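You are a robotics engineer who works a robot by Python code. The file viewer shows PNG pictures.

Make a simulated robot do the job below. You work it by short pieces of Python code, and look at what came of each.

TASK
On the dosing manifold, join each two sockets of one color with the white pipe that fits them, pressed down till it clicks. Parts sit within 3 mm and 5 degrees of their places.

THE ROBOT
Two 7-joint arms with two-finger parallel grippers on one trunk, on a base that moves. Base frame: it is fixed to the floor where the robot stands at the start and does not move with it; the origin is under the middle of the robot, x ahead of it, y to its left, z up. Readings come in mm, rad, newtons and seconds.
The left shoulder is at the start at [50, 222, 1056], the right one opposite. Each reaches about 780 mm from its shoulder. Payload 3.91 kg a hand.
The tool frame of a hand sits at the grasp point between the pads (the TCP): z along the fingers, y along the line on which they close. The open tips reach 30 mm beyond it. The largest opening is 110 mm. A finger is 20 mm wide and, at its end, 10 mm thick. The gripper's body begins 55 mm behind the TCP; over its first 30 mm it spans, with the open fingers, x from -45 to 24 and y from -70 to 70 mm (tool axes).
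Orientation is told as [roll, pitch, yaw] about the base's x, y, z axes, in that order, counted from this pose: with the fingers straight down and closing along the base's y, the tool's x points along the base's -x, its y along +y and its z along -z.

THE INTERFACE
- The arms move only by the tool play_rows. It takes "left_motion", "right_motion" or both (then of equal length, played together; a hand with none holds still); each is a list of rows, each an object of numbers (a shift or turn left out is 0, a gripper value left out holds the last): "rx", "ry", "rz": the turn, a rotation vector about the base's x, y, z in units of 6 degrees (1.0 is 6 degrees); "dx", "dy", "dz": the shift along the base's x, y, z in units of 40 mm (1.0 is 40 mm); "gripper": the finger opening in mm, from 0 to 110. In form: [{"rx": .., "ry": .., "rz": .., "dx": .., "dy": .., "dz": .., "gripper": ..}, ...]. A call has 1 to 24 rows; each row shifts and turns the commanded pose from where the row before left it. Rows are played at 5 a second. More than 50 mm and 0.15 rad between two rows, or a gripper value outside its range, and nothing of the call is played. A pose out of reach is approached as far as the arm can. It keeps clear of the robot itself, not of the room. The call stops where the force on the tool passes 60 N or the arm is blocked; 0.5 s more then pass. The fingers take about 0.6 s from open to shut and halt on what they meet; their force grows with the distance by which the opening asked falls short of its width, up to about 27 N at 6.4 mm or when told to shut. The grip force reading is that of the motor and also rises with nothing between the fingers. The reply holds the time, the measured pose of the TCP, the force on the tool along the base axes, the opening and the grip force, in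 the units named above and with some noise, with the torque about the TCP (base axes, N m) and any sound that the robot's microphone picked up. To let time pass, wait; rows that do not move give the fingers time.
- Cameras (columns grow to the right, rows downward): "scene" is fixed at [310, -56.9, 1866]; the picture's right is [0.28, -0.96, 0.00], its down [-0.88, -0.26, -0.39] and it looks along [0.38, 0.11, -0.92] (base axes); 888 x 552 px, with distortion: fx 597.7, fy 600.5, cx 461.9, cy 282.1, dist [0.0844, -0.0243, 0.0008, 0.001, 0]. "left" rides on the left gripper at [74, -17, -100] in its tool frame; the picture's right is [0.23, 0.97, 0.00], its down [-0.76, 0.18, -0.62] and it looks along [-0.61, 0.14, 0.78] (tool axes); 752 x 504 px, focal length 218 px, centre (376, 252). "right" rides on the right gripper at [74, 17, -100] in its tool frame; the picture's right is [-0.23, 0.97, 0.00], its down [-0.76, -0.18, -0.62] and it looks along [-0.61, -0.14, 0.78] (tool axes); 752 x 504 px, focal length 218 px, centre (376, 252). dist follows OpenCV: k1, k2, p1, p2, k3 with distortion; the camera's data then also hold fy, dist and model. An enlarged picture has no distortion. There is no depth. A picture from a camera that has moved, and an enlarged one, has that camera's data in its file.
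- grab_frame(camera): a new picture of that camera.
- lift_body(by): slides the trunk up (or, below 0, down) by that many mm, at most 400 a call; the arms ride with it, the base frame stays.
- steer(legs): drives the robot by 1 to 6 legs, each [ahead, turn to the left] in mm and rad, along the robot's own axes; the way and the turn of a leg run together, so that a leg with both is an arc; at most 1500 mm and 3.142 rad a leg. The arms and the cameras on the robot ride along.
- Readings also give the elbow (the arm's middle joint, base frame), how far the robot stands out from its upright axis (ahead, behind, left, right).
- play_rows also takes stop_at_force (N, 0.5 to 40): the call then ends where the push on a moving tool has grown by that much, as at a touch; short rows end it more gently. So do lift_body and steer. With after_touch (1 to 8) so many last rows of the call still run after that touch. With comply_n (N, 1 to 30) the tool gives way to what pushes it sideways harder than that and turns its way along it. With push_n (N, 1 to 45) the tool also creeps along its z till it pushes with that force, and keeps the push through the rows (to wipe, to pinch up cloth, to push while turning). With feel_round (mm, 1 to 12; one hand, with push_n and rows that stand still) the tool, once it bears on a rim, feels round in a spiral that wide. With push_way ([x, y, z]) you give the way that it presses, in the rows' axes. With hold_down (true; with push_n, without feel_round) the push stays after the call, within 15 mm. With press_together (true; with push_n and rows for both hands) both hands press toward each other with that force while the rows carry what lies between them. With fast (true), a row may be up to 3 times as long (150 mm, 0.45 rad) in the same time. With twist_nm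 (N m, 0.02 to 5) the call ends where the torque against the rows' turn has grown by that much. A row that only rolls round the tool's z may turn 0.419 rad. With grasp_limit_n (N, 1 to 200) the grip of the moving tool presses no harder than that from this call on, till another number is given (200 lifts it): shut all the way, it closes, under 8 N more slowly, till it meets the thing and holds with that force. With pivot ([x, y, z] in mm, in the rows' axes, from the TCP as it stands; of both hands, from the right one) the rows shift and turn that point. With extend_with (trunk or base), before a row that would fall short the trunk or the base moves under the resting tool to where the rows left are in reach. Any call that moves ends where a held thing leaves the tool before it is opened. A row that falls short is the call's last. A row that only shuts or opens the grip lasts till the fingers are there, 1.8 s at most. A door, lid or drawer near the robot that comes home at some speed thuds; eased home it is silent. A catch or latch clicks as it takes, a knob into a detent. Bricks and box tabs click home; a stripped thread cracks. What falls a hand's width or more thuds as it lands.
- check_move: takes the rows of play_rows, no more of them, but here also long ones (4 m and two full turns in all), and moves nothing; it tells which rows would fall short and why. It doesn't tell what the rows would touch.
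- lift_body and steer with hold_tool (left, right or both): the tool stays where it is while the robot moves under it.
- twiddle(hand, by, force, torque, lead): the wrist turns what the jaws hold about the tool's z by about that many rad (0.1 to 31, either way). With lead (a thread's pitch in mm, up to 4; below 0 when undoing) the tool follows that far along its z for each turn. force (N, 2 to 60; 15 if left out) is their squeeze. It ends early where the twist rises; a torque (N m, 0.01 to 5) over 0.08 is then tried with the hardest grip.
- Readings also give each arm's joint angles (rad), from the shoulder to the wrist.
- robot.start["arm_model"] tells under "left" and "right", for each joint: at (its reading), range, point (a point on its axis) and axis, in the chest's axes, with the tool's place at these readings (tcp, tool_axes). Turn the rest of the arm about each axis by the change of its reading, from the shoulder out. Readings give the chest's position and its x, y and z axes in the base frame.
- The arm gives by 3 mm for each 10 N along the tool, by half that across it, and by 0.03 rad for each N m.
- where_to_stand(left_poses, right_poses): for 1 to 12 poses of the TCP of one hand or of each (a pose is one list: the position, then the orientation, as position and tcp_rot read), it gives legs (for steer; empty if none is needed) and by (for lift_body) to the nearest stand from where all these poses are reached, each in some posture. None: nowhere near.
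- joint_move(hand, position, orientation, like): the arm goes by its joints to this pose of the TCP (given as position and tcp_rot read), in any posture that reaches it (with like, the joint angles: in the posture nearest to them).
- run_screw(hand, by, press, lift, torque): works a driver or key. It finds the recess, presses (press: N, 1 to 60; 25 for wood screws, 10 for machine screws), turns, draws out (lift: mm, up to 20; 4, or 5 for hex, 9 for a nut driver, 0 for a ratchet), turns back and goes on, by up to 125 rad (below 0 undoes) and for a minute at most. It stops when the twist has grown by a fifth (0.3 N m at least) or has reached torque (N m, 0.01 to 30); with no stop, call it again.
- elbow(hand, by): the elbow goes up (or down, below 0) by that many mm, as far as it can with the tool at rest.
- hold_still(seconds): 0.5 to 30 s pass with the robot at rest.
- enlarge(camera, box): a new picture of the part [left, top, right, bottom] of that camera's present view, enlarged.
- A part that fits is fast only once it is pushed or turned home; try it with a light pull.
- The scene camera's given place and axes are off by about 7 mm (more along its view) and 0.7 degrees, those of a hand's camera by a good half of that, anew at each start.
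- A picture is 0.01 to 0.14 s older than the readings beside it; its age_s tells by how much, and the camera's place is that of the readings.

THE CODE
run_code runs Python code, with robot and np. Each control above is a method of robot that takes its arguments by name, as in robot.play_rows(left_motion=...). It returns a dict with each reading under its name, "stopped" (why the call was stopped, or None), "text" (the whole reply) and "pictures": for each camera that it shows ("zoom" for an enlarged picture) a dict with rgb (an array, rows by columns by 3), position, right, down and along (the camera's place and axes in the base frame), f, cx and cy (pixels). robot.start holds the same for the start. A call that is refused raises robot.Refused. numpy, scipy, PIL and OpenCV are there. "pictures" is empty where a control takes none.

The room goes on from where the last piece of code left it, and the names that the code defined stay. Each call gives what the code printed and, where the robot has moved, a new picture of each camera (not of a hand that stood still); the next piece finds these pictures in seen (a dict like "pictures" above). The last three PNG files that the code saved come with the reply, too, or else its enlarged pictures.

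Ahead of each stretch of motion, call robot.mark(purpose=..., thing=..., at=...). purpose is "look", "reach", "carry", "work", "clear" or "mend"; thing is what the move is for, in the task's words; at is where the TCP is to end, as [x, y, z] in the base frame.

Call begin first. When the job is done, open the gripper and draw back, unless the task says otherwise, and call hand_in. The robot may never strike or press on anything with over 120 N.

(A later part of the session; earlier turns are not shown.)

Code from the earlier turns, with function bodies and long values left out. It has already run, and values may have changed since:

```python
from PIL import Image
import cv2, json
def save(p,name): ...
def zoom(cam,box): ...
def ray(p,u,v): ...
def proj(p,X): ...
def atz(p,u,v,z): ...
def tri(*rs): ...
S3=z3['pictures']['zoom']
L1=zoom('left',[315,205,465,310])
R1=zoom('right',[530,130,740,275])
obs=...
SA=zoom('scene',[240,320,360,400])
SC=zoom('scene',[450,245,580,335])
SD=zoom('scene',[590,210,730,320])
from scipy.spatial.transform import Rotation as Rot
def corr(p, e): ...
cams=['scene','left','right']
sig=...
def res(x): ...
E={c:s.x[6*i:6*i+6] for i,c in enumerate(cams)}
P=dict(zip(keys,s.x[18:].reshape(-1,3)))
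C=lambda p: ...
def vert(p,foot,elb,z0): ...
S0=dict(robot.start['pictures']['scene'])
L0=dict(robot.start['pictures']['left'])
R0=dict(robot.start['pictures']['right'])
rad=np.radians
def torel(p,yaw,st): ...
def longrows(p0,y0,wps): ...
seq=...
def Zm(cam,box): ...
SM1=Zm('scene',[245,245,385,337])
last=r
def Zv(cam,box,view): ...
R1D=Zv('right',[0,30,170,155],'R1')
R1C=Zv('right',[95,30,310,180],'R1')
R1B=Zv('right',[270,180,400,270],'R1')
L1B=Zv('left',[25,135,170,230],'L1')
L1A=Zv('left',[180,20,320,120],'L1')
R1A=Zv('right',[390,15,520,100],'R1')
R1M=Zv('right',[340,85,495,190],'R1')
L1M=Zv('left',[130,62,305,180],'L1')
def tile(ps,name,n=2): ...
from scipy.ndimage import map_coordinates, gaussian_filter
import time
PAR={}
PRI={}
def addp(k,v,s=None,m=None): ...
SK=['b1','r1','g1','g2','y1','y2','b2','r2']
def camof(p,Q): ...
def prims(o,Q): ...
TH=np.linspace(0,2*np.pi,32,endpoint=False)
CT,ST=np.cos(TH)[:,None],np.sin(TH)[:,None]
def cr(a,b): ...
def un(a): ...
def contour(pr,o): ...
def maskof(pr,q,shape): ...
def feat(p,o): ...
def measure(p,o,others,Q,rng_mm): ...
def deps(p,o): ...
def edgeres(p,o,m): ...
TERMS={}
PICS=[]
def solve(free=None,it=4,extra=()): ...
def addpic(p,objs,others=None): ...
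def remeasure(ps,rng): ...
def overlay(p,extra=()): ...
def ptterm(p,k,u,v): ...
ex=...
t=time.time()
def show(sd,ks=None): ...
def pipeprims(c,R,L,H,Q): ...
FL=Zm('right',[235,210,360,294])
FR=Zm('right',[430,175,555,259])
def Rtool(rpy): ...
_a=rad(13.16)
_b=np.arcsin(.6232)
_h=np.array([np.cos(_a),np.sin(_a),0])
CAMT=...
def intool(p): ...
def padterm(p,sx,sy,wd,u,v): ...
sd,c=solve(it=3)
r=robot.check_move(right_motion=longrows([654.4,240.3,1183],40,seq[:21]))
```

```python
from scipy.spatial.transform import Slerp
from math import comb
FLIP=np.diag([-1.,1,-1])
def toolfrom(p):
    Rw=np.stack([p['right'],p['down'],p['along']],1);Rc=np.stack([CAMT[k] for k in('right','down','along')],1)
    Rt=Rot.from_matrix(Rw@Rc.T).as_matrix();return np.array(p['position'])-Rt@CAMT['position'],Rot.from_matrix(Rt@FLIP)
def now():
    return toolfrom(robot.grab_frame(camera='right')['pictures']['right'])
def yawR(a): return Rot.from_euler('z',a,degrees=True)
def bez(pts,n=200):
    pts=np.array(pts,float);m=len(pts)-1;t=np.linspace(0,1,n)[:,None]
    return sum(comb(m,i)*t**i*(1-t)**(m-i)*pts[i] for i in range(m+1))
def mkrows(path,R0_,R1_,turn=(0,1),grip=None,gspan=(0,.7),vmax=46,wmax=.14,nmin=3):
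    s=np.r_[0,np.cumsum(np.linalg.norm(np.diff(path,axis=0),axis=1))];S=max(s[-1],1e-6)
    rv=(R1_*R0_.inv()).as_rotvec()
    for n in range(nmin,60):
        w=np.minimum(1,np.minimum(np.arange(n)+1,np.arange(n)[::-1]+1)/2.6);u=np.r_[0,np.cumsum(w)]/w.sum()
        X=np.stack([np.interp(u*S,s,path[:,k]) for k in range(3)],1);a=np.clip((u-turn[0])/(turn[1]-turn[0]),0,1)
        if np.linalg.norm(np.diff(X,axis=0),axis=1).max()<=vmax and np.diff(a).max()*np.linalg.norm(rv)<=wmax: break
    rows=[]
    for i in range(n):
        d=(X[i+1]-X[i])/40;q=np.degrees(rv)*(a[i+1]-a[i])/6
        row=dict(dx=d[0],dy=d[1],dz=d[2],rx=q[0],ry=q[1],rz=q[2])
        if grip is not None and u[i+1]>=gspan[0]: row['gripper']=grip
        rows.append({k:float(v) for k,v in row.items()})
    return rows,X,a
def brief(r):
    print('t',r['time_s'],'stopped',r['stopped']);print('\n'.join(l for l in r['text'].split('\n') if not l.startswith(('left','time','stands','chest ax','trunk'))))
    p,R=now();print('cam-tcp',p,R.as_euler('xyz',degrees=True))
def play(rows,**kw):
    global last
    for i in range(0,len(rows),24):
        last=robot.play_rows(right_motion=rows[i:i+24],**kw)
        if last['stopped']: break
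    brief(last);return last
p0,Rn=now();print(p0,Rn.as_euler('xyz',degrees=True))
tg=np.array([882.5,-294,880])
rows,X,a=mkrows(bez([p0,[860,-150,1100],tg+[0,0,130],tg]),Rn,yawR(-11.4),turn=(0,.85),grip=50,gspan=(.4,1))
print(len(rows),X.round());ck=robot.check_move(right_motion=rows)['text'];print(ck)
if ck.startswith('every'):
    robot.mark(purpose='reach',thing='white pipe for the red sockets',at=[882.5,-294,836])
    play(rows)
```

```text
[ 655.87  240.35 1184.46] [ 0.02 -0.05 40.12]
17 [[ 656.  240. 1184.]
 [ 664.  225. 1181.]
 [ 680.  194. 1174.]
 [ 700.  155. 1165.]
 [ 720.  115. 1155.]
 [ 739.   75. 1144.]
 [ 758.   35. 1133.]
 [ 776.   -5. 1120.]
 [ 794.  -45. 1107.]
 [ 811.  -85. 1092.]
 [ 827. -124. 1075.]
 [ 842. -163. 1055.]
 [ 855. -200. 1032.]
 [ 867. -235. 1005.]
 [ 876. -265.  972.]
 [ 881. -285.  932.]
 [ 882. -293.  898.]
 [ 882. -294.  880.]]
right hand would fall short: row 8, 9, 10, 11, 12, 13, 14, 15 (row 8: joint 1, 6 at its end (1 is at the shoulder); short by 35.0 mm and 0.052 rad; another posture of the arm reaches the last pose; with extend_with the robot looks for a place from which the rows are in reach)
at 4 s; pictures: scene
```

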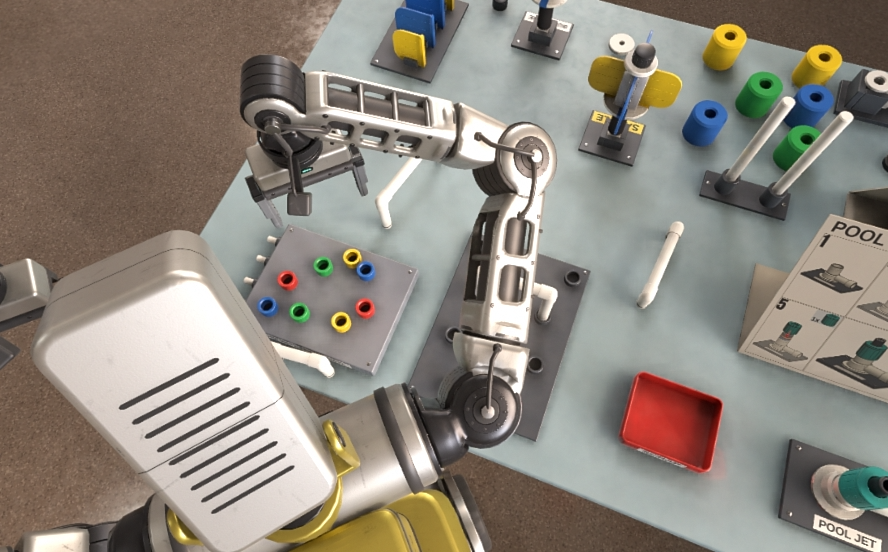

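```python
rows,X,a=mkrows(bez([p0,[790,80,980],tg+[0,0,120],tg]),Rn,yawR(-11.4),turn=(0,.85),grip=50,gspan=(.4,1))
print(len(rows),X.round());ck=robot.check_move(right_motion=rows)['text'];print(ck)
if ck.startswith('every'):
    robot.mark(purpose='reach',thing='white pipe for the red sockets',at=[882.5,-294,836])
    play(rows)
```

```text
17 [[ 656.  240. 1184.]
 [ 664.  231. 1173.]
 [ 679.  210. 1151.]
 [ 699.  180. 1125.]
 [ 718.  148. 1101.]
 [ 736.  114. 1080.]
 [ 753.   77. 1062.]
 [ 770.   40. 1045.]
 [ 786.    2. 1030.]
 [ 801.  -37. 1017.]
 [ 816.  -77. 1004.]
 [ 830. -117.  991.]
 [ 843. -157.  978.]
 [ 855. -197.  964.]
 [ 867. -237.  948.]
 [ 877. -273.  924.]
 [ 882. -291.  897.]
 [ 882. -294.  880.]]
every row is in reach
t 7.7 stopped None
right_position: [884.0, -294.3, 878.7]
right_tcp_rot: [0.0, 0.002, -0.199]
right_contact_force: [-0.2, -0.3, 0.5]
right_torque: [-0.03, 0.01, -0.01]
right_width: 49.9
right_grasp_force: 0.0
right_joint angles: [1.836, 1.854, -1.962, 1.22, -1.593, 1.421, -2.861]
right_elbow: [597.0, -296.5, 1112.6]
right joints allow a turn about the tool's z of: [5.76, 0.0]
robot x, y, heading: [277.0, 105.1, 0.698]
chest position: [276.9, 101.5, 1137.0]
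cam-tcp [ 884.45 -294.31  878.55] [ -0.13   0.14 -11.36]
at 8 s; pictures: scene, right
```

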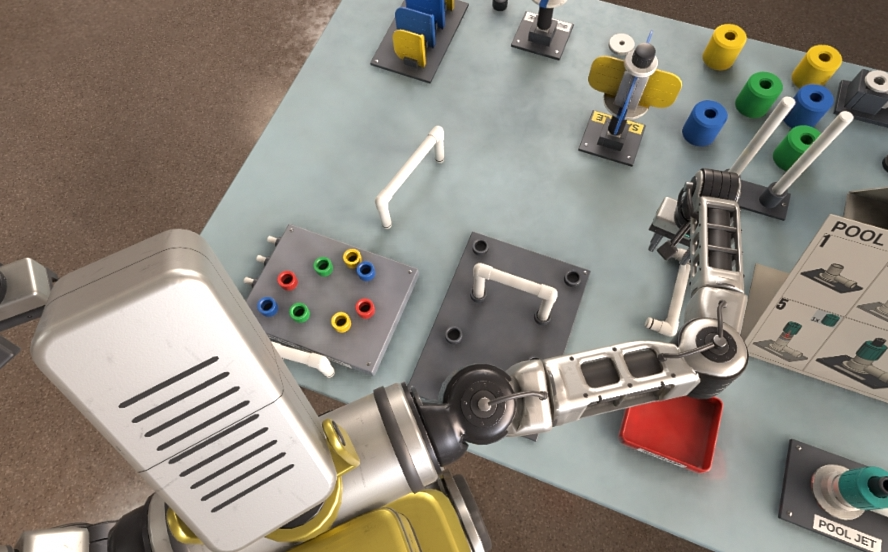

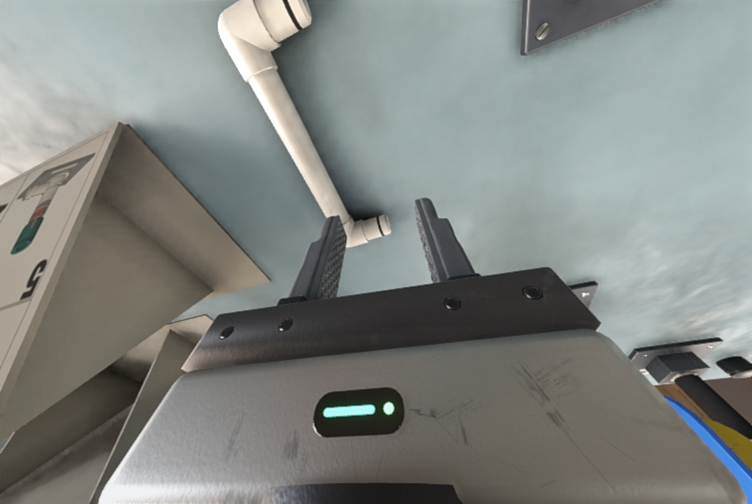

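```python
R2a=Zv('right',[170,0,430,260],'R2');S2D=Zm('scene',[620,240,730,345]);S2C=Zm('scene',[450,245,580,335]);S2B=Zm('scene',[340,110,500,240]);R2f=Zv('right',[300,180,470,290],'R2')
addp('VR2',np.zeros(6),[.6,.6,.6,.0015,.0015,.0015])
q=camof(dict(seen['right'],cam='right'),PAR)
e1=atz(q,243,28,793.5);e2=atz(q,349,234,793.5);print(e1,e2,np.linalg.norm(e2-e1))
d=e2-e1
addp('qD1',np.r_[(e1+e2)/2,rad(90),0,np.arctan2(d[1],d[0])],[10,10,10,.05,.003,.1])
addpic(R2a,['D1'],[]);addpic(S2D,['D1'],[]);
def fingermask(p,wd):
    q=camof(intool(p),PAR);M=np.zeros(p['rgb'].shape[:2],np.uint8)
    bx=[[(x,s*y,z) for x in(-12,12) for y in(wd/2-1.5,wd/2+t) for z in zz] for s in(-1,1) for t,zz in((12,(-55,32)),(18,(-55,3)))]+[[(x,y,z) for x in(-45,24) for y in(-70,70) for z in(-53,-70)]]
    for b in bx: cv2.fillConvexPoly(M,cv2.convexHull(np.round(proj(q,np.array(b,float))).astype(np.int32)),1)
    return M
R2a['occ']=fingermask(R2a,50)
for rg in (4,2,1):
    remeasure([R2a],rg);sd,c=solve(free=['qD1'],it=4)
show(sd)
tile([overlay(R2a),overlay(S2D),overlay(S2C,'C'),overlay(S2B,'B')],'a.png');save(R2f,'b.png')
```

```text
[ 758.61 -329.42  793.5 ] [ 916.2  -341.59  793.5 ] 158.0586587029653
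qD1 [ 840.15 -339.83  789.91   90.64    0.01   -3.87] [0.11 0.17 0.38 0.96 0.16 0.12]
at 8 s; pictures: a.png, b.png
```

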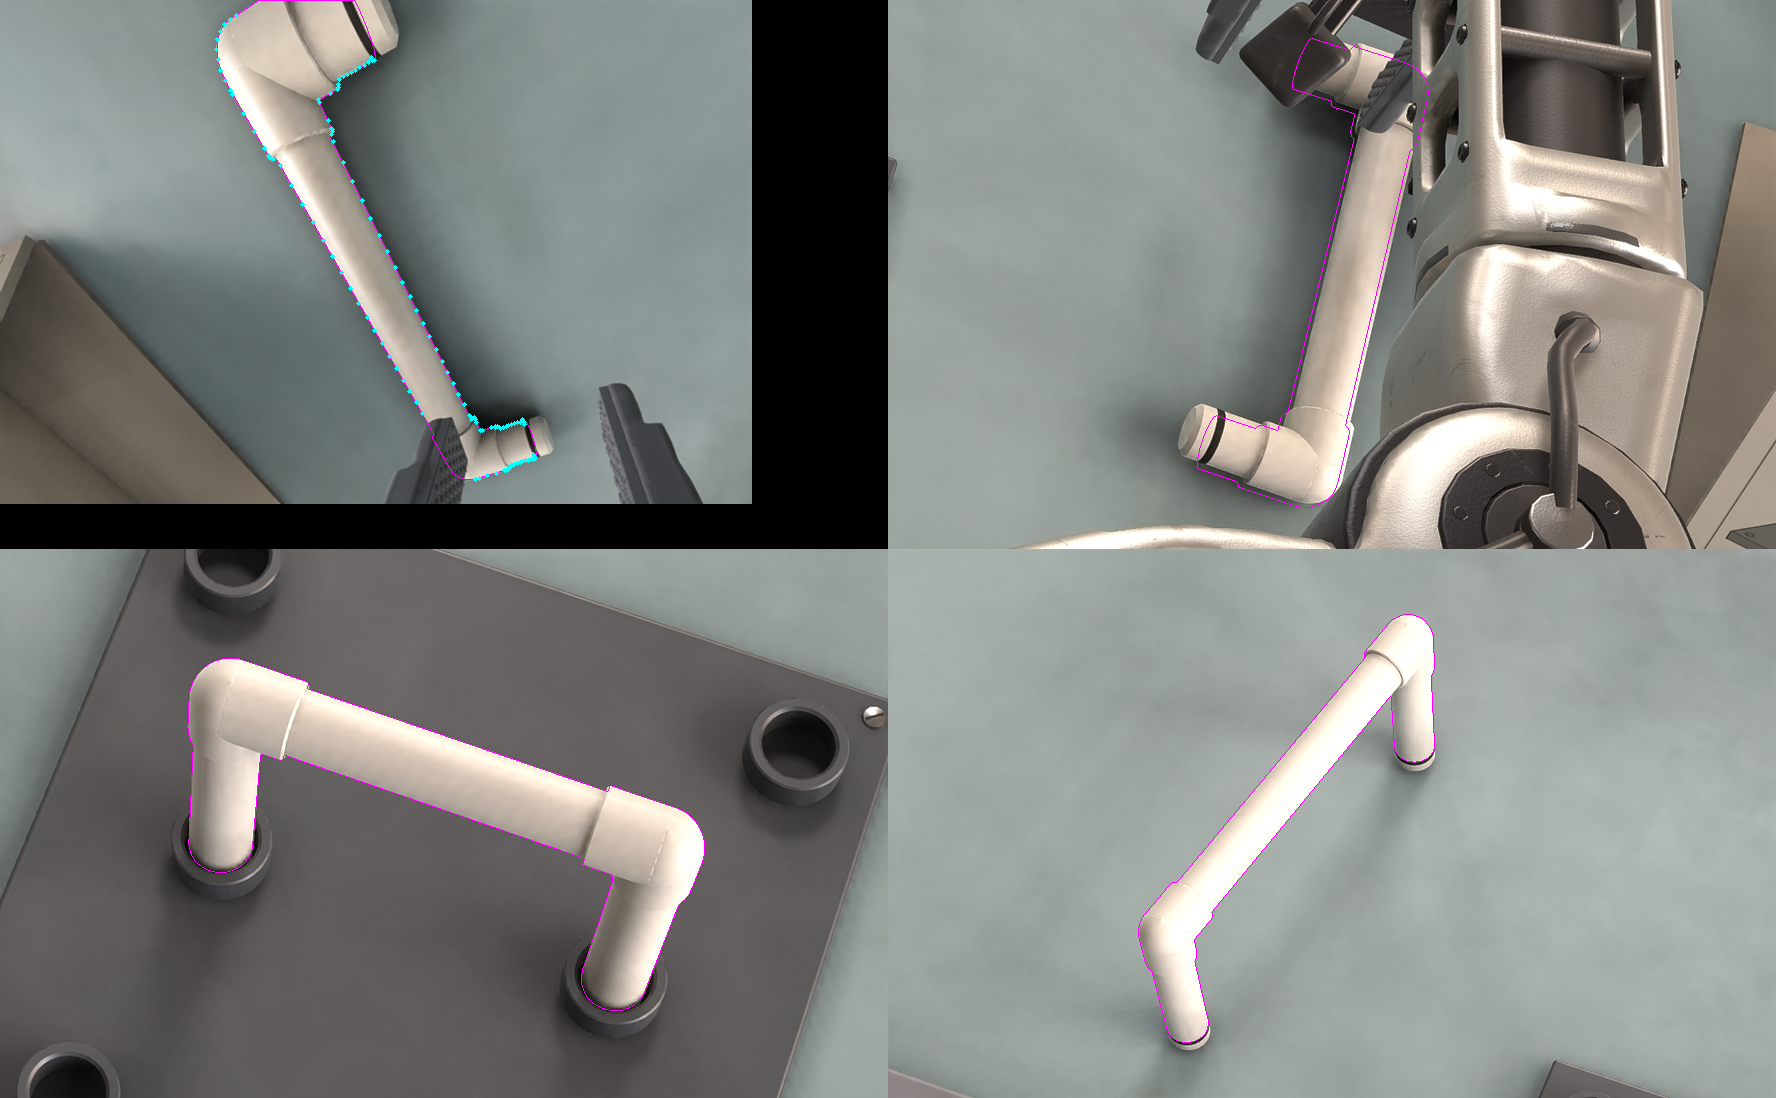

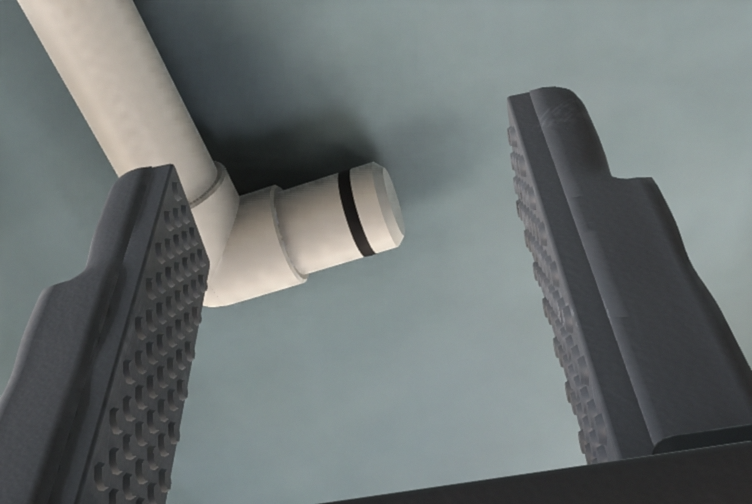

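```python
M=np.zeros(S2D['rgb'].shape[:2],np.uint8);M[:150]=1;M[:,510:]=1;M[440:,450:]=1;S2D['occ']=M
for i,a in enumerate([(R2f,1,-1,49.9,174,164),(R2f,-1,-1,49.9,209,268),(R2f,1,1,49.9,507,96),(R2f,-1,1,49.9,516,209)]):
    TERMS[('pad',i+4)]=padterm(*a);print(TERMS[('pad',i+4)][0](PAR)*2)
for rg in (5,2,1):
    remeasure([S2D],rg);sd,c=solve(it=3)
print(c);show(sd)
AM=robot.start['arm_model']['right']
def fk(q,rr=None):
    rr=rr or last
    Rc=np.array(rr['chest axes']).T;pc=np.array(rr['chest position'])
    R=Rc.copy();t=pc.copy();pts=[];axs=[]
    for i in range(7):
        a=np.array(AM['axis'][i]);p=np.array(AM['point'][i]);pts.append(R@p+t);axs.append(R@a)
        Ri=Rot.from_rotvec(a*(q[i]-AM['at'][i])).as_matrix();t=t+R@(p-Ri@p);R=R@Ri
    return R@np.array(AM['tcp'])+t,Rot.from_matrix(R@np.array(AM['tool_axes']).T@FLIP),np.array(pts),np.array(axs)
o=fk(last['right_joint angles']);print(o[0],o[1].as_euler('xyz',degrees=True),o[2])
save(overlay(S2D),'a.png')
G1=Zm('right',[160,240,620,400]);save(G1,'b.png')
q=camof(intool(dict(seen['right'],cam='right')),PAR)
for uv in [(216,309),(548,267)]: print(atz(q,*uv,-55))
```

```text
[ 0.94 -0.86]
[ 3.91 -1.46]
[-2.89  1.47]
[1.97 1.79]
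0.08382624953523697
Escene [ 1.79  0.62 -3.65 -0.29  0.15  0.49] [1.15 0.99 2.21 0.05 0.06 0.05]
Fscene [0.01] [0.17]
Eleft [-0.76 -1.05  3.43  0.    0.07 -0.04] [0.71 0.85 1.09 0.07 0.07 0.08]
Fleft [0.07] [0.12]
Eright [-2.1   0.38 -2.19  0.01  0.14 -0.68] [0.21 0.46 0.88 0.07 0.07 0.06]
Fright [-0.04] [0.09]
b1 [588.29 396.77] [0.68 0.67]
r1 [647.19 381.85] [0.71 0.65]
g1 [593.29 336.22] [0.65 0.6 ]
g2 [692.8  327.94] [0.72 0.6 ]
y1 [596.61 255.78] [0.62 0.52]
y2 [723.91 280.3 ] [0.73 0.56]
b2 [706.03 246.65] [0.7  0.52]
r2 [633.92 222.64] [0.64 0.49]
sock [ 16.42 830.85 811.12] [0.03 1.26 1.28]
zt [790.38] [1.3]
pipe [10.07 11.9  19.34] [0.02 0.03 0.09]
dA [99.81 59.81] [0.17 0.21]
dB [190.88  84.93] [0.37 0.25]
dC [129.54 110.5 ] [0.22 1.  ]
dD [160.01  34.76] [0.31 0.19]
pA [510.02 304.51  90.16] [0.6  0.56 0.07]
pB [921.7  222.39 -17.9 ] [0.95 0.59 0.06]
pC [725.23 -35.36 -94.77] [0.68 0.43 0.08]
pD [ 880.39 -292.79  -11.41] [0.92 0.65 0.08]
zC [908.16] [1.2]
VL0 [ 0.29  0.26  0.13 -0.08  0.03 -0.  ] [0.52 0.53 0.52 0.07 0.07 0.06]
VR0 [ 0.05  0.14 -0.64 -0.03  0.03  0.  ] [0.47 0.49 0.48 0.06 0.06 0.06]
VR1 [ 0.54 -0.59  0.39  0.07  0.   -0.  ] [0.46 0.47 0.48 0.06 0.06 0.05]
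VL1 [-0.33 -0.33  0.01  0.08 -0.03 -0.  ] [0.52 0.53 0.51 0.07 0.07 0.06]
pad [ 9.93  0.66 29.94] [0.11 0.24 0.66]
VR2 [-0.2   0.53  0.15 -0.04  0.   -0.02] [0.51 0.51 0.59 0.08 0.08 0.08]
qD1 [ 840.26 -340.02  790.91   92.32    0.07   -3.86] [0.75 0.61 1.13 0.67 0.16 0.11]
[ 883.74 -294.34  878.05] [ -0.03   0.18 -11.33] [[ 416.85   13.11 1136.98]
 [ 458.37  -36.11 1136.98]
 [ 495.2  -117.2  1130.43]
 [ 599.12 -297.94 1112.44]
 [ 691.51 -310.37 1097.95]
 [ 884.42 -294.36 1068.05]
 [ 884.23 -294.39 1013.05]]
Traceback (most recent call last):
  File "code18", line 18, in <module>
    save(overlay(S2D),'a.png')
    ~~~~^^^^^^^^^^^^^^^^^^^^^^
  File "code2", line 3, in save
    Image.fromarray(p['rgb']).save(name)
                    ~^^^^^^^
IndexError: only integers, slices (`:`), ellipsis (`...`), numpy.newaxis (`None`) and integer or boolean arrays are valid indices
at 8 s; pictures: none, as the robot has not moved
```

```python
def save(p,name): Image.fromarray(p['rgb'] if isinstance(p,dict) else p).save(name)
G1=Zm('right',[160,230,620,400]);save(G1,'b.png')
q=camof(intool(dict(seen['right'],cam='right')),PAR)
for uv in [(216,309),(548,267)]: print('rail',atz(q,*uv,-55))
def atx(q,u,v,x):
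    o,d=ray(q,u,v);return o+d*(x-o[0])/d[0]
for uv in [(181,372),(599,324),(616,339),(748,503),(100,503)]: print('body',atx(q,*uv,18),atx(q,*uv,24))
q=camof(intool(R2f),PAR)
for uv in [(507,96),(530,91),(548,87),(570,91),(590,120),(610,176),(652,178),(690,272),(750,395)]: print('finger',atx(q,*uv,10),atx(q,*uv,8))
v=PAR['qD1'];Rp=Rot.from_euler('xyz',v[3:]).as_matrix();I=R2f['rgb'].copy();q=camof(R2f,PAR)
for H,r_ in((43,10),(45,8)):
    c=v[:3]+Rp[:,0]*80-Rp[:,2]*H;cv2.polylines(I,[np.round(proj(q,c+r_*(CT*Rp[:,0]+ST*Rp[:,1]))).astype(np.int32)],True,(255,0,255))
save(I,'a.png')
Lnow=robot.grab_frame(camera='left')['pictures']['left']
save(Zm('scene',[630,155,770,290]),'c.png')
```

```text
rail [ 25.87 -53.51 -55.  ]
rail [ 22.8   54.82 -55.  ]
body [ 18.   -60.75 -72.21] [ 24.   -52.79 -75.34]
body [ 18.    58.29 -71.23] [ 24.    53.83 -74.46]
body [ 18.    58.94 -75.22] [ 24.    54.41 -78.03]
body [ 18.    56.84 -99.88] [  24.     52.52 -100.11]
body [ 18.   -58.89 -99.44] [ 24.   -51.13 -99.72]
finger [10.   25.93 30.05] [ 8.   26.25 34.09]
finger [10.   29.32 30.18] [ 8.   29.75 34.22]
finger [10.   31.97 30.31] [ 8.   32.47 34.35]
finger [10.   34.68 27.69] [ 8.   35.27 31.65]
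finger [10.   35.62 18.1 ] [ 8.   36.24 21.77]
finger [10.   35.09  3.07] [ 8.   35.69  6.28]
finger [10.   39.64  0.87] [ 8.   40.38  4.01]
finger [ 10.    38.79 -18.62] [  8.    39.5  -16.07]
finger [ 10.    38.79 -37.81] [  8.    39.5  -35.84]
at 8 s; pictures: b.png, a.png, c.png
```

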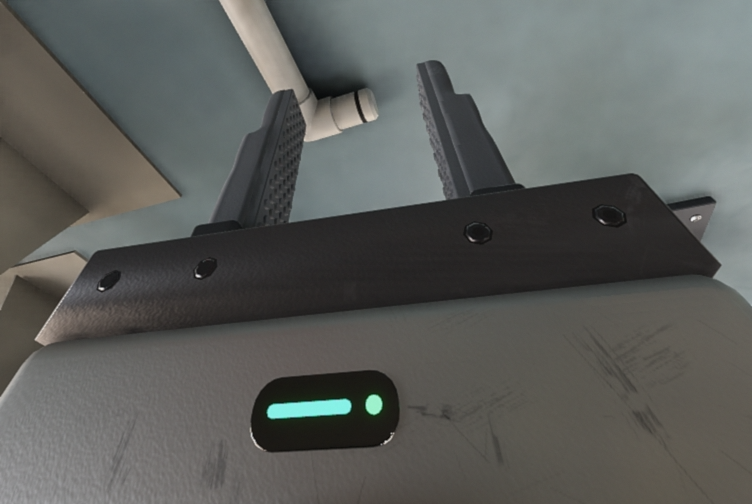

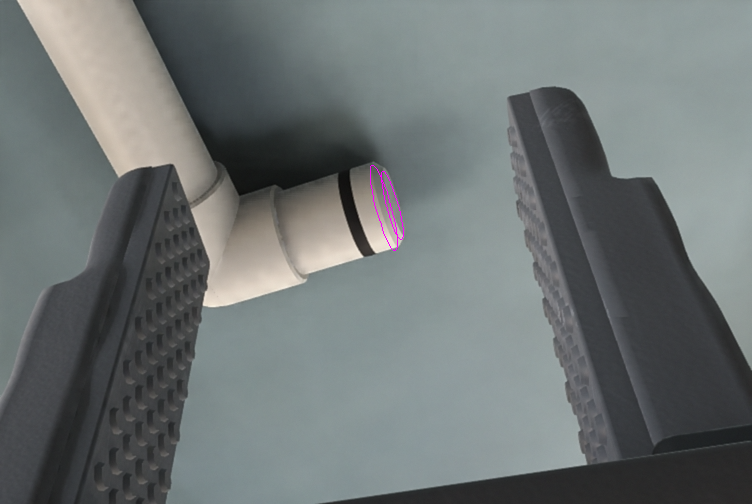

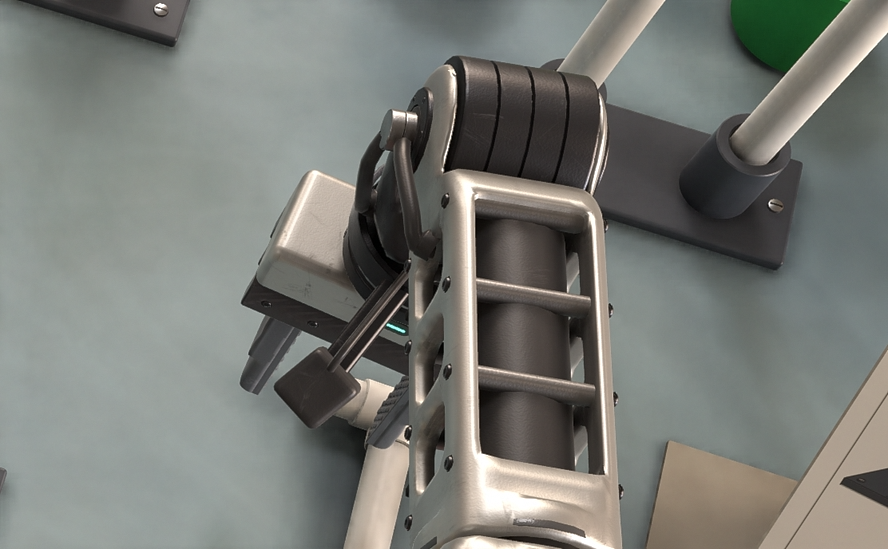

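```python
Rw=dict(robot.grab_frame(camera='right')['pictures']['right'],cam='right',view='R2')
qs=camof(S0,PAR);qr=camof(Rw,PAR);q0=camof(R0,PAR);ql=camof(L0,PAR)
print(tri(ray(qs,738,351),ray(qr,120,122)),tri(ray(qs,756,264),ray(qr,270,280)))
# board's left edge: plane through right cam
o,d1=ray(qr,120,122);_,d2=ray(qr,0,418);n=np.cross(d1,d2)
for uv in [(738,351),(783,283),(829,214)]:
    os_,ds=ray(qs,*uv);print('edge',os_+ds*((o-os_)@n)/(ds@n))
print('dowel base',atz(qs,727,187,790),atz(qs,770,200,790),'plate',atz(qs,699,194,785),atz(qs,786,220,785))
for b,tp in(((727,187),(789,102)),((770,200),(847,117))): print(tri((atz(qs,*b,790),np.array([0,0,1.])),ray(qs,*tp)))
print('tray',[atz(qs,*uv,805) for uv in[(640,373),(723,401),(710,472),(620,440)]])
print('rack',[atz(qs,*uv,787) for uv in[(472,232),(590,269),(536,437),(407,389)]])
print('sample',[atz(qs,*uv,787) for uv in[(579,148),(632,164)]])
print('manifold',[atz(qs,*uv,811) for uv in[(291,225),(420,268),(374,371),(236,319)]])
```

```text
(array([ 756.52, -459.13,  786.57]), [0.2, 0.2]) (array([ 945.09, -475.23,  782.92]), [0.1, 0.1])
edge [ 756.44 -459.04  786.45]
edge [ 838.54 -466.07  925.02]
edge [ 907.62 -471.47 1041.88]
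dowel base [1101.01 -399.73  790.  ] [1092.59 -484.94  790.  ] plate [1073.07 -349.13  785.  ] [1057.8  -520.95  785.  ]
(array([1101.95, -397.51, 1045.51]), [2.4, 2.4])
(array([1092.77, -484.6 , 1047.79]), [0.4, 0.4])
tray [array([ 659.12, -291.22,  805.  ]), array([ 650.23, -436.27,  805.  ]), array([ 525.05, -427.6 ,  805.  ]), array([ 533.48, -276.69,  805.  ])]
rack [array([860.1 ,  78.07, 787.  ]), array([ 844.77, -168.01,  787.  ]), array([ 500.86, -138.8 ,  787.  ]), array([518.54, 105.93, 787.  ])]
sample [array([1117.73,  -89.02,  787.  ]), array([1107.77, -204.77,  787.  ])]
manifold [array([763.48, 425.52, 811.  ]), array([744.8 , 151.06, 811.  ]), array([528.63, 169.57, 811.  ]), array([552.71, 447.39, 811.  ])]
at 8 s; pictures: none, as the robot has not moved
```

```python
def RY(roll,yaw): return Rot.from_euler('xyz',[roll,0,yaw],degrees=True)
def tcpfor(bar,R,d): return np.array(bar,float)+R.apply([0,0,d])
def rowsfrom(poses):
    rows=[]
    for (p0,R0_,*_),(p1,R1_,*g) in zip(poses[:-1],poses[1:]):
        d=(np.array(p1,float)-p0)/40;q=np.degrees((R1_*R0_.inv()).as_rotvec())/6
        row=dict(dx=d[0],dy=d[1],dz=d[2],rx=q[0],ry=q[1],rz=q[2])
        if g and g[0] is not None: row['gripper']=g[0]
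        rows.append({k:float(v) for k,v in row.items()})
    return rows
def BP(bar,roll,yaw,d=25,g=None):
    R=RY(roll,yaw);return (tcpfor(bar,R,d),R,g)
b0=PAR['qD1'][:3].copy();bs=np.array([915,-275,825.])
ps=[now(),BP(b0,13,-3.9,55),BP(b0,13,-3.9),BP(b0+[0,10,40],13,-3.9)]
for t in (.25,.5,.75,1): ps.append(BP(b0+[0,10,40]+(bs+[0,0,25]-b0-[0,10,40])*min(1,t*1.5),13-90*t,-3.9+89*t))
ps.append(BP(bs,-77,85))
for t in (.33,.66,1): ps.append(BP(bs,-77*(1-t),85))
ps+=[BP(bs,0,85,12),BP(bs+[0,0,100],0,85,12),BP([860,-100,980],0,85,12),BP([780,60,990],0,85,12),BP([641,302,920],0,85,12),BP([641,302,856],0,85,12)]
print(robot.check_move(right_motion=rowsfrom(ps))['text'])
```

```text
right hand would fall short: row 1, 2, 3, 4, 5, 6, 7, 8, 9, 14, 15, 16, 17 (row 1: joint 7 at its end (1 is at the shoulder); short by 53.0 mm and 0.175 rad; another posture of the arm reaches the last pose; with extend_with the robot looks for a place from which the rows are in reach)
at 8 s; pictures: scene
```

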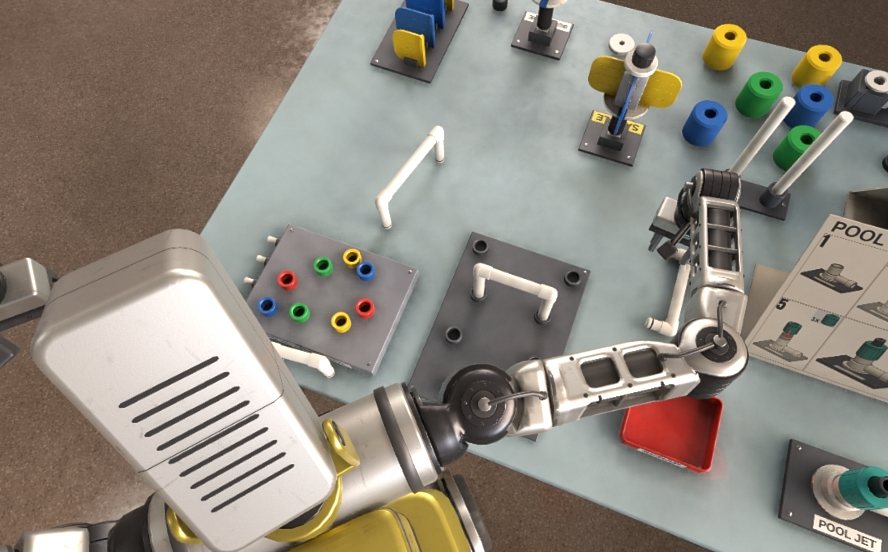

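```python
def RYf(roll,yaw): return RY(roll,yaw)*yawR(180)
def BP(bar,roll,yaw,d=25,g=None):
    R=RYf(roll,yaw);return (tcpfor(bar,R,-d),R,g)
def tcpfor(bar,R,d): return np.array(bar,float)+R.apply([0,0,-d])
def plan(bs,ys):
    p,R=now()
    ps=[(p,R),(p+[-20,-20,0],yawR(-100)),BP(b0,13,-3.9,70),BP(b0,13,-3.9),BP(b0+[0,10,40],13,-3.9)]
    for t in (.25,.5,.75,1): ps.append(BP(b0+[0,10,40]+(bs+[0,0,25]-b0-[0,10,40])*min(1,t*1.5),13-90*t,-3.9+(ys+3.9)*t))
    ps.append(BP(bs,-77,ys))
    for t in (.33,.66,1): ps.append(BP(bs,-77*(1-t),ys))
    ps+=[BP(bs,0,ys,12),BP(bs+[0,0,100],0,ys,12),BP([860,-100,980],0,ys,12),BP([780,60,990],0,(ys+85)/2,12),BP([641,302,920],0,85,12),BP([641,302,856],0,85,12)]
    return ps
print(BP(b0,13,-3.9)[0],BP(bs,-77,85)[0])
for b,ys in [([915,-275,825.],85),([915,-275,825.],60),([880,-320,825.],45),([870,-320,825.],-4),([870,-330,825.],20)]:
    print(b,ys,robot.check_move(right_motion=rowsfrom(plan(np.array(b),ys)))['text'])
```

```text
[ 839.88 -345.63  815.27] [ 890.73 -272.88  830.62]
[915, -275, 825.0] 85 right hand would fall short: row 15, 16, 17, 18 (row 15: joint 2, 5 at its end (1 is at the shoulder); short by 103.0 mm and 0.0 rad; another posture of the arm reaches the last pose; with extend_with the robot looks for a place from which the rows are in reach)
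[915, -275, 825.0] 60 right hand would fall short: row 8, 9, 10, 11, 12, 13, 15, 16, 17, 18 (row 8: joint 1, 5 at its end (1 is at the shoulder); short by 4.0 mm and 0.122 rad; another posture of the arm reaches the last pose; with extend_with the robot looks for a place from which the rows are in reach)
[880, -320, 825.0] 45 right hand would fall short: row 15, 16, 17, 18 (row 15: joint 2, 5 at its end (1 is at the shoulder); short by 110.0 mm and 0.0 rad; another posture of the arm reaches the last pose; with extend_with the robot looks for a place from which the rows are in reach)
[870, -320, 825.0] -4 every row is in reach
[870, -330, 825.0] 20 every row is in reach
at 8 s; pictures: scene
```

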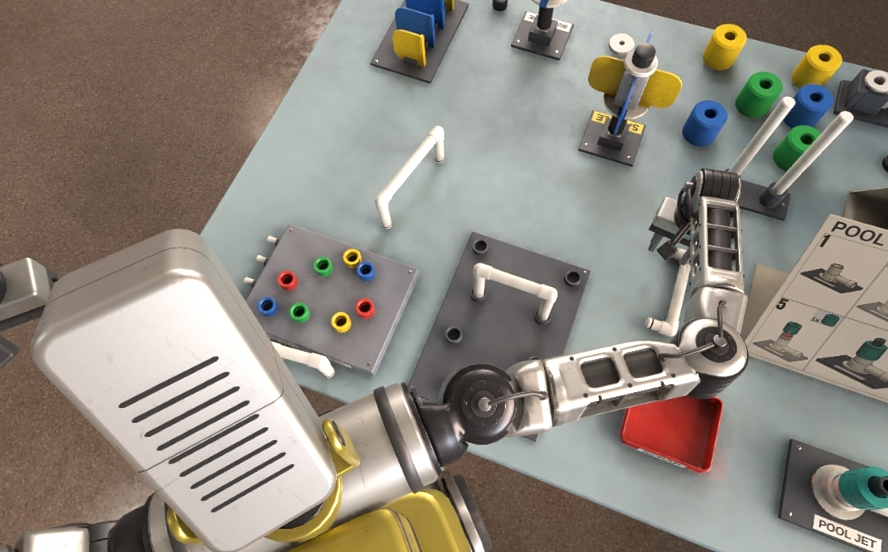

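```python
def sm(u): return u*u*(3-2*u)
def prof(n):
    w=np.minimum(1,np.minimum(np.arange(n)+1,np.arange(n)[::-1]+1)/2.0);return np.r_[0,np.cumsum(w)]/w.sum()
p,R=now();y0=R.as_euler('xyz',degrees=True)[2]
pe,Re_,_=BP(b0,13,-3.9,62)
ps=[(p,R)]
for u in prof(23)[1:]:
    k=sm(np.clip((u-.55)/.45,0,1))
    Rr=Rot.from_rotvec(yawR(-3.9).apply([rad(13)*k,0,0]))*yawR(y0+(-183.9-y0)*u)
    pos=p+(pe-p)*[sm(u),sm(np.clip((u-.3)/.7,0,1)),k]
    ps.append((pos,Rr,28 if u>.5 else None))
rows=rowsfrom(ps);ck=robot.check_move(right_motion=rows)['text'];print(ck,pe,max(np.linalg.norm([r_['rx'],r_['ry'],r_['rz']]) for r_ in rows)*rad(6))
if ck.startswith('every'):
    robot.mark(purpose='mend',thing='fallen white pipe for the red sockets',at=[float(x) for x in BP(b0,13,-3.9)[0]])
    play(rows)
```

```text
every row is in reach [ 839.31 -353.94  851.32] 0.14109842495628613
t 12.9 stopped None
right_position: [838.4, -353.2, 853.0]
right_tcp_rot: [-0.224, -0.001, 3.076]
right_contact_force: [-0.7, 0.2, 0.0]
right_torque: [0.02, -0.01, 0.05]
right_width: 28.4
right_grasp_force: 0.1
right_joint angles: [1.958, 2.002, -2.03, 1.03, -1.433, 1.443, -0.192]
right_elbow: [562.5, -310.6, 1087.6]
right joints allow a turn about the tool's z of: [3.142, -2.793]
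robot x, y, heading: [277.0, 105.1, 0.698]
chest position: [276.5, 101.1, 1135.8]
cam-tcp [ 839.25 -353.19  852.51] [-12.8   -0.06 176.19]
at 13 s; pictures: scene, right
```

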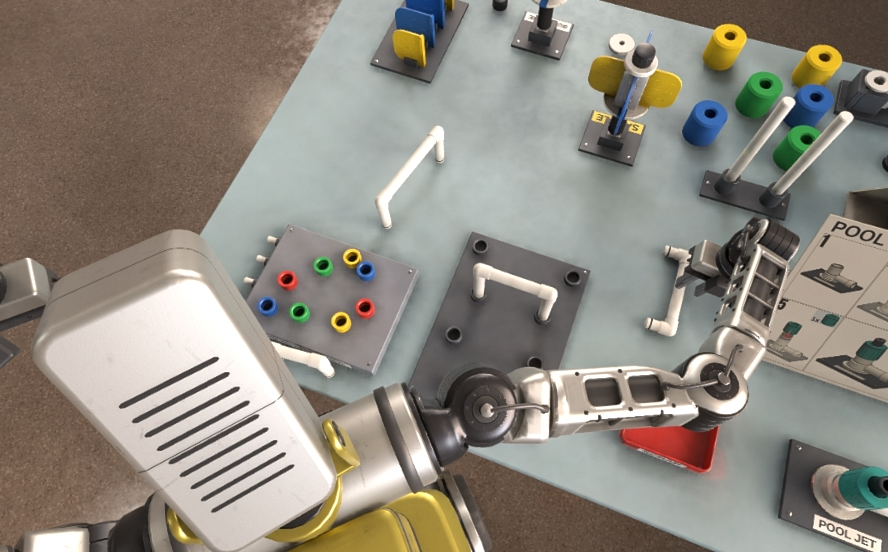

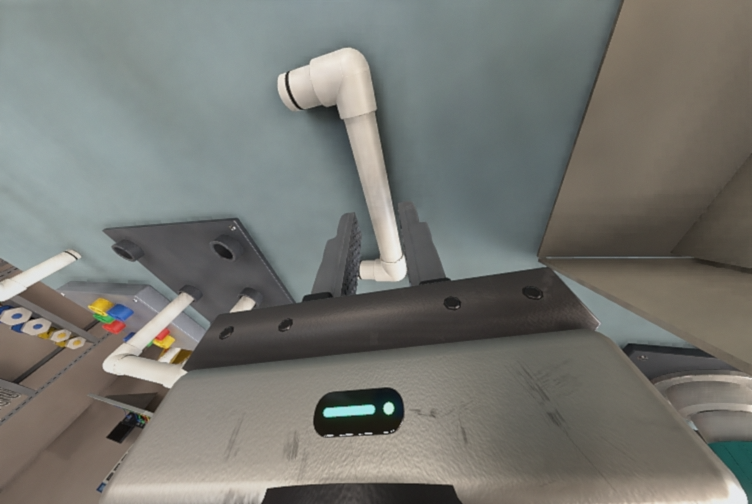

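```python
R3a=Zv('right',[240,35,450,295],'R3');R3a['occ']=fingermask(R3a,28.4);addpic(R3a,['D1'],[])
S3D=Zm('scene',[620,240,730,345]);M=np.zeros(S3D['rgb'].shape[:2],np.uint8);M[:330,440:]=1;S3D['occ']=M;addpic(S3D,['D1'],[])
for rg in (4,2,1):
    remeasure([R3a,S3D],rg);sd,c=solve(it=3)
print(c);show(sd,['Eright','VR2','VR3','qD1','zt','sock','r1','r2'])
def inhand(name,pics,init,prior=(5,5,5,.1,.05,.05),rgs=(3,1.5,.8)):
    addp('q'+name,init,prior);ps=[]
    for p in pics:
        t=intool(p);t['occ']=p.get('occ',fingermask(p,last['right_width']));addpic(t,[name],[]);ps.append(t)
    for rg in rgs:
        remeasure(ps,rg);sd,c=solve(free=['q'+name],it=4)
    v=PAR['q'+name];ims=[overlay(t) for t in ps]
    for t in ps: TERMS.pop((t['id'],name),None)
    print('in tool',v[:3],np.degrees(v[3:]),'sd',sd['q'+name][:3],np.degrees(sd['q'+name][3:]),round(c,2))
    return v[:3].copy(),Rot.from_euler('xyz',v[3:]),ims
def w2t(c,Rp):
    p,R=now();Rt=Rot.from_matrix(R.as_matrix()@FLIP)
    return np.r_[Rt.inv().apply(np.array(c)-p),(Rt.inv()*Rp).as_euler('xyz')]
v=PAR['qD1'];c_,R_,ims=inhand('D2',[R3a],w2t(v[:3],Rot.from_euler('xyz',v[3:])))
tile(ims+[overlay(S3D)],'a.png')
```

```text
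0.09451006928975476
Eright [-2.08  0.35 -2.04  0.    0.14 -0.66] [0.21 0.45 0.74 0.07 0.07 0.06]
VR2 [-0.04  0.41  0.22 -0.03  0.   -0.01] [0.44 0.44 0.47 0.08 0.08 0.07]
VR3 [ 0.24 -0.12  0.36 -0.02 -0.02  0.07] [0.45 0.51 0.48 0.08 0.08 0.08]
qD1 [ 840.3  -339.53  791.49   90.52    0.01   -3.9 ] [0.43 0.43 0.87 0.46 0.1  0.08]
zt [790.88] [1.04]
sock [ 16.42 831.31 811.59] [0.02 1.02 1.03]
r1 [647.12 381.81] [0.6 0.6]
r2 [633.93 222.67] [0.5  0.46]
in tool [ 0.45  0.08 61.94] [-102.43    0.27   -0.06] sd [0.11 0.11 0.45] [0.81 0.24 0.1 ] 0.03
at 13 s; pictures: a.png
```

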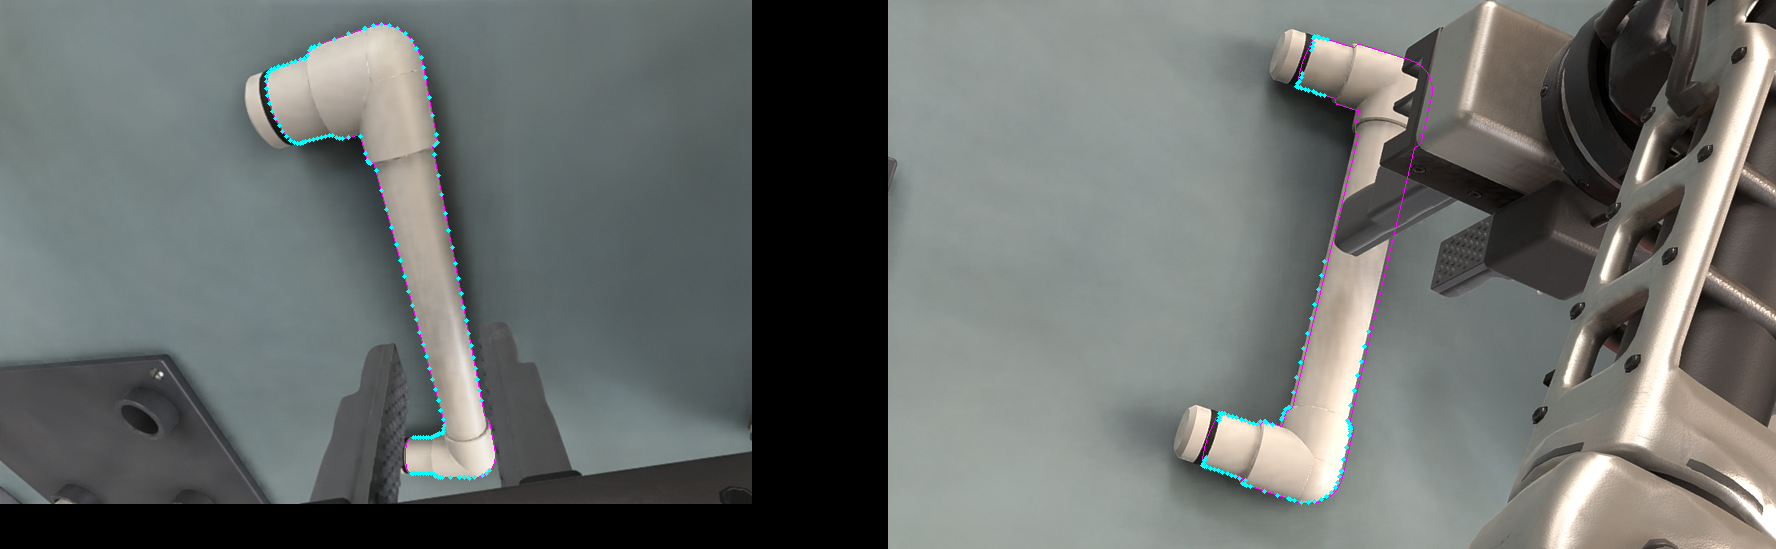

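```python
def steps(vec,fr,**kw):
    fr=np.array(fr,float);fr/=fr.sum()
    return [dict(dx=float(vec[0]*f/40),dy=float(vec[1]*f/40),dz=float(vec[2]*f/40),**kw) for f in fr]
p,R=now()
play(steps(R.apply([0,0,-37.3]),[5,5,5,5,5,4,3,2,1.3,1,1]),stop_at_force=3)
play([dict(gripper=0)])
R4a=Zv('right',[200,0,460,300],'R4')
c_,R_,ims=inhand('D3',[R4a],np.r_[0.4,0,24.5,rad(-102.5),0,0]);tile(ims,'a.png',1)
```

```text
t 16.0 stopped None
right_position: [838.2, -344.2, 815.1]
right_tcp_rot: [-0.224, -0.001, 3.074]
right_contact_force: [-0.3, -0.4, 0.3]
right_torque: [0.02, 0.02, -0.02]
right_width: 28.4
right_grasp_force: 0.0
right_joint angles: [2.047, 1.995, -2.199, 1.011, -1.408, 1.353, -0.201]
right_elbow: [564.9, -306.2, 1075.4]
right joints allow a turn about the tool's z of: [3.142, -2.793]
robot x, y, heading: [277.0, 105.1, 0.698]
chest position: [276.4, 101.1, 1135.6]
cam-tcp [ 838.51 -344.43  815.89] [-12.82  -0.04 176.17]
t 16.6 stopped None
right_position: [838.2, -344.2, 815.0]
right_tcp_rot: [-0.224, -0.001, 3.074]
right_contact_force: [-0.8, 0.6, -0.4]
right_mean force: [-0.11, -0.14, 0.33]
right_torque: [0.01, -0.05, -0.01]
right_width: 18.7
right_grasp_force: 27.3
right_joint angles: [2.047, 1.997, -2.199, 1.011, -1.408, 1.353, -0.201]
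right_elbow: [564.9, -306.2, 1075.4]
right joints allow a turn about the tool's z of: [3.142, -2.793]
robot x, y, heading: [277.0, 105.1, 0.698]
chest position: [276.5, 101.1, 1135.6]
cam-tcp [ 838.5  -344.42  815.8 ] [-12.82  -0.05 176.17]
in tool [ 0.97  0.   25.39] [-101.35    0.12   -0.03] sd [0.09 0.14 0.53] [1.06 0.29 0.12] 0.05
at 17 s; pictures: scene, right, a.png
```

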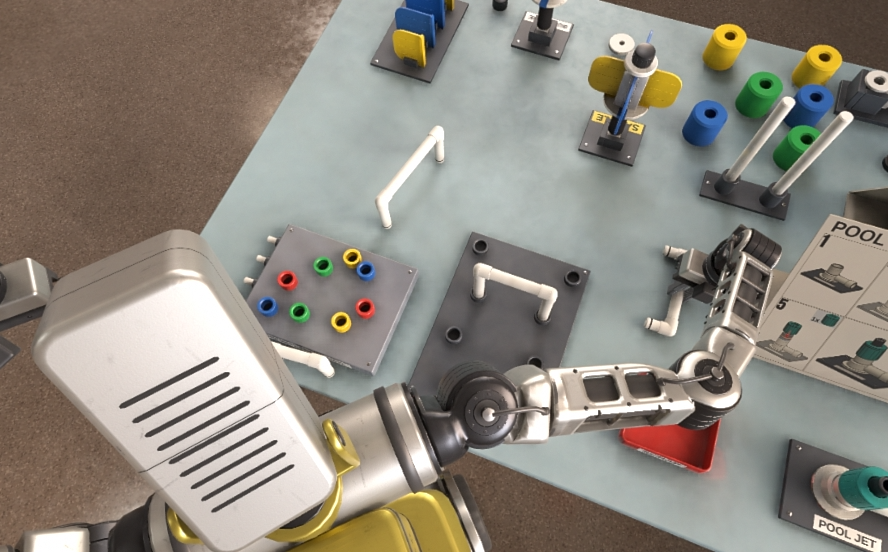

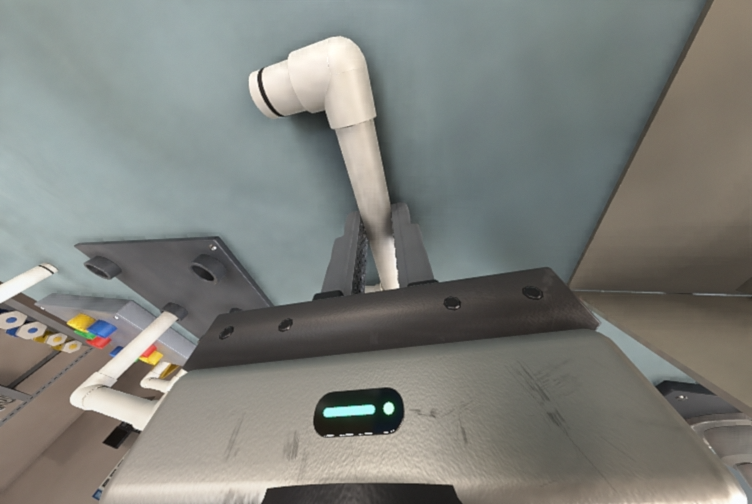

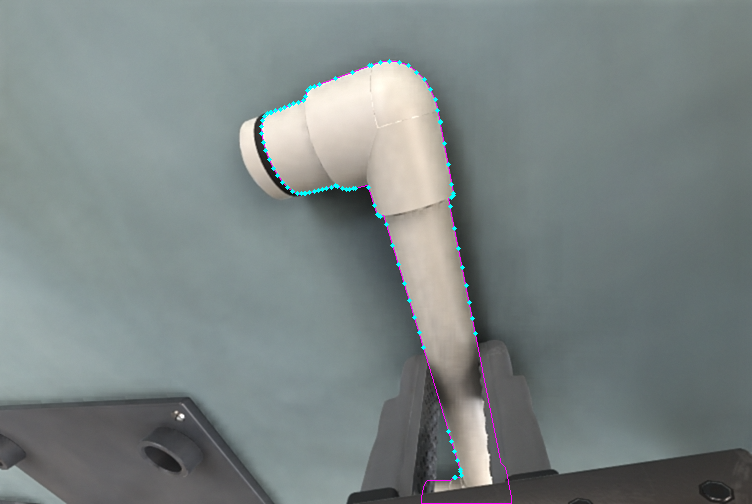

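```python
p,R=now();bar=p+R.apply([0,0,-25.3]);b1_=np.array([880,-325,855.])
ps=[(p,R)]
for u in prof(14)[1:]:
    b=bar+(b1_-bar)*[sm(u),sm(u),1-(1-u)**2.5]
    ps.append(BP(b,12.8-(12.8+52)*np.clip((u-.08)/.92,0,1),-3.9,25.3))
rows=rowsfrom(ps)
ck=robot.check_move(right_motion=rows+rowsfrom([ps[-1],BP([880,-325,836],-77,-3.9),BP([880,-325,826],-77,-3.9),BP([880,-325,826],-40,-3.9),BP([880,-325,826],0,-3.9)]))['text'];print(ck)
if ck.startswith('every'):
    robot.mark(purpose='mend',thing='fallen white pipe for the red sockets',at=[float(x) for x in BP([880,-325,826],-77,-3.9)[0]])
    play(rows)
def armclear():
    o=fk(last['right_joint angles']);pts=o[2];S,El,W=pts[1],pts[3],pts[5]
    t=np.linspace(0,1,40)[:,None];A=np.r_[S+t*(El-S),El+t*(W-El)]
    out={}
    for k,zz in (('C',908),('B',876),('A',851)):
        x,y,a=PAR['p'+k];L=PAR['d'+k][0];Bp=np.array([x,y,zz])+(t-.5)*L*np.array([np.cos(a),np.sin(a),0])
        out[k]=round(float(np.linalg.norm(A[:,None]-Bp[None],axis=2).min()))
    print('wrist',W,'axis distances',out)
armclear()
```

```text
every row is in reach
t 19.9 stopped None
right_position: [879.5, -304.2, 868.7]
right_tcp_rot: [0.908, 0.0, 3.07]
right_contact_force: [-0.4, 0.4, -0.1]
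right_torque: [-0.04, 0.0, 0.01]
right_width: 18.7
right_grasp_force: 26.9
right_joint angles: [1.546, 1.59, -2.07, 1.408, -2.208, 1.635, 0.744]
right_elbow: [658.7, -256.8, 1125.5]
right joints allow a turn about the tool's z of: [2.269, -3.665]
robot x, y, heading: [277.0, 105.1, 0.698]
chest position: [276.5, 101.0, 1136.3]
cam-tcp [ 878.56 -304.17  870.13] [ 52.08   0.03 175.91]
wrist [ 889.69 -155.33  985.83] axis distances {'C': 178, 'B': 385, 'A': 411}
at 20 s; pictures: scene, right
```

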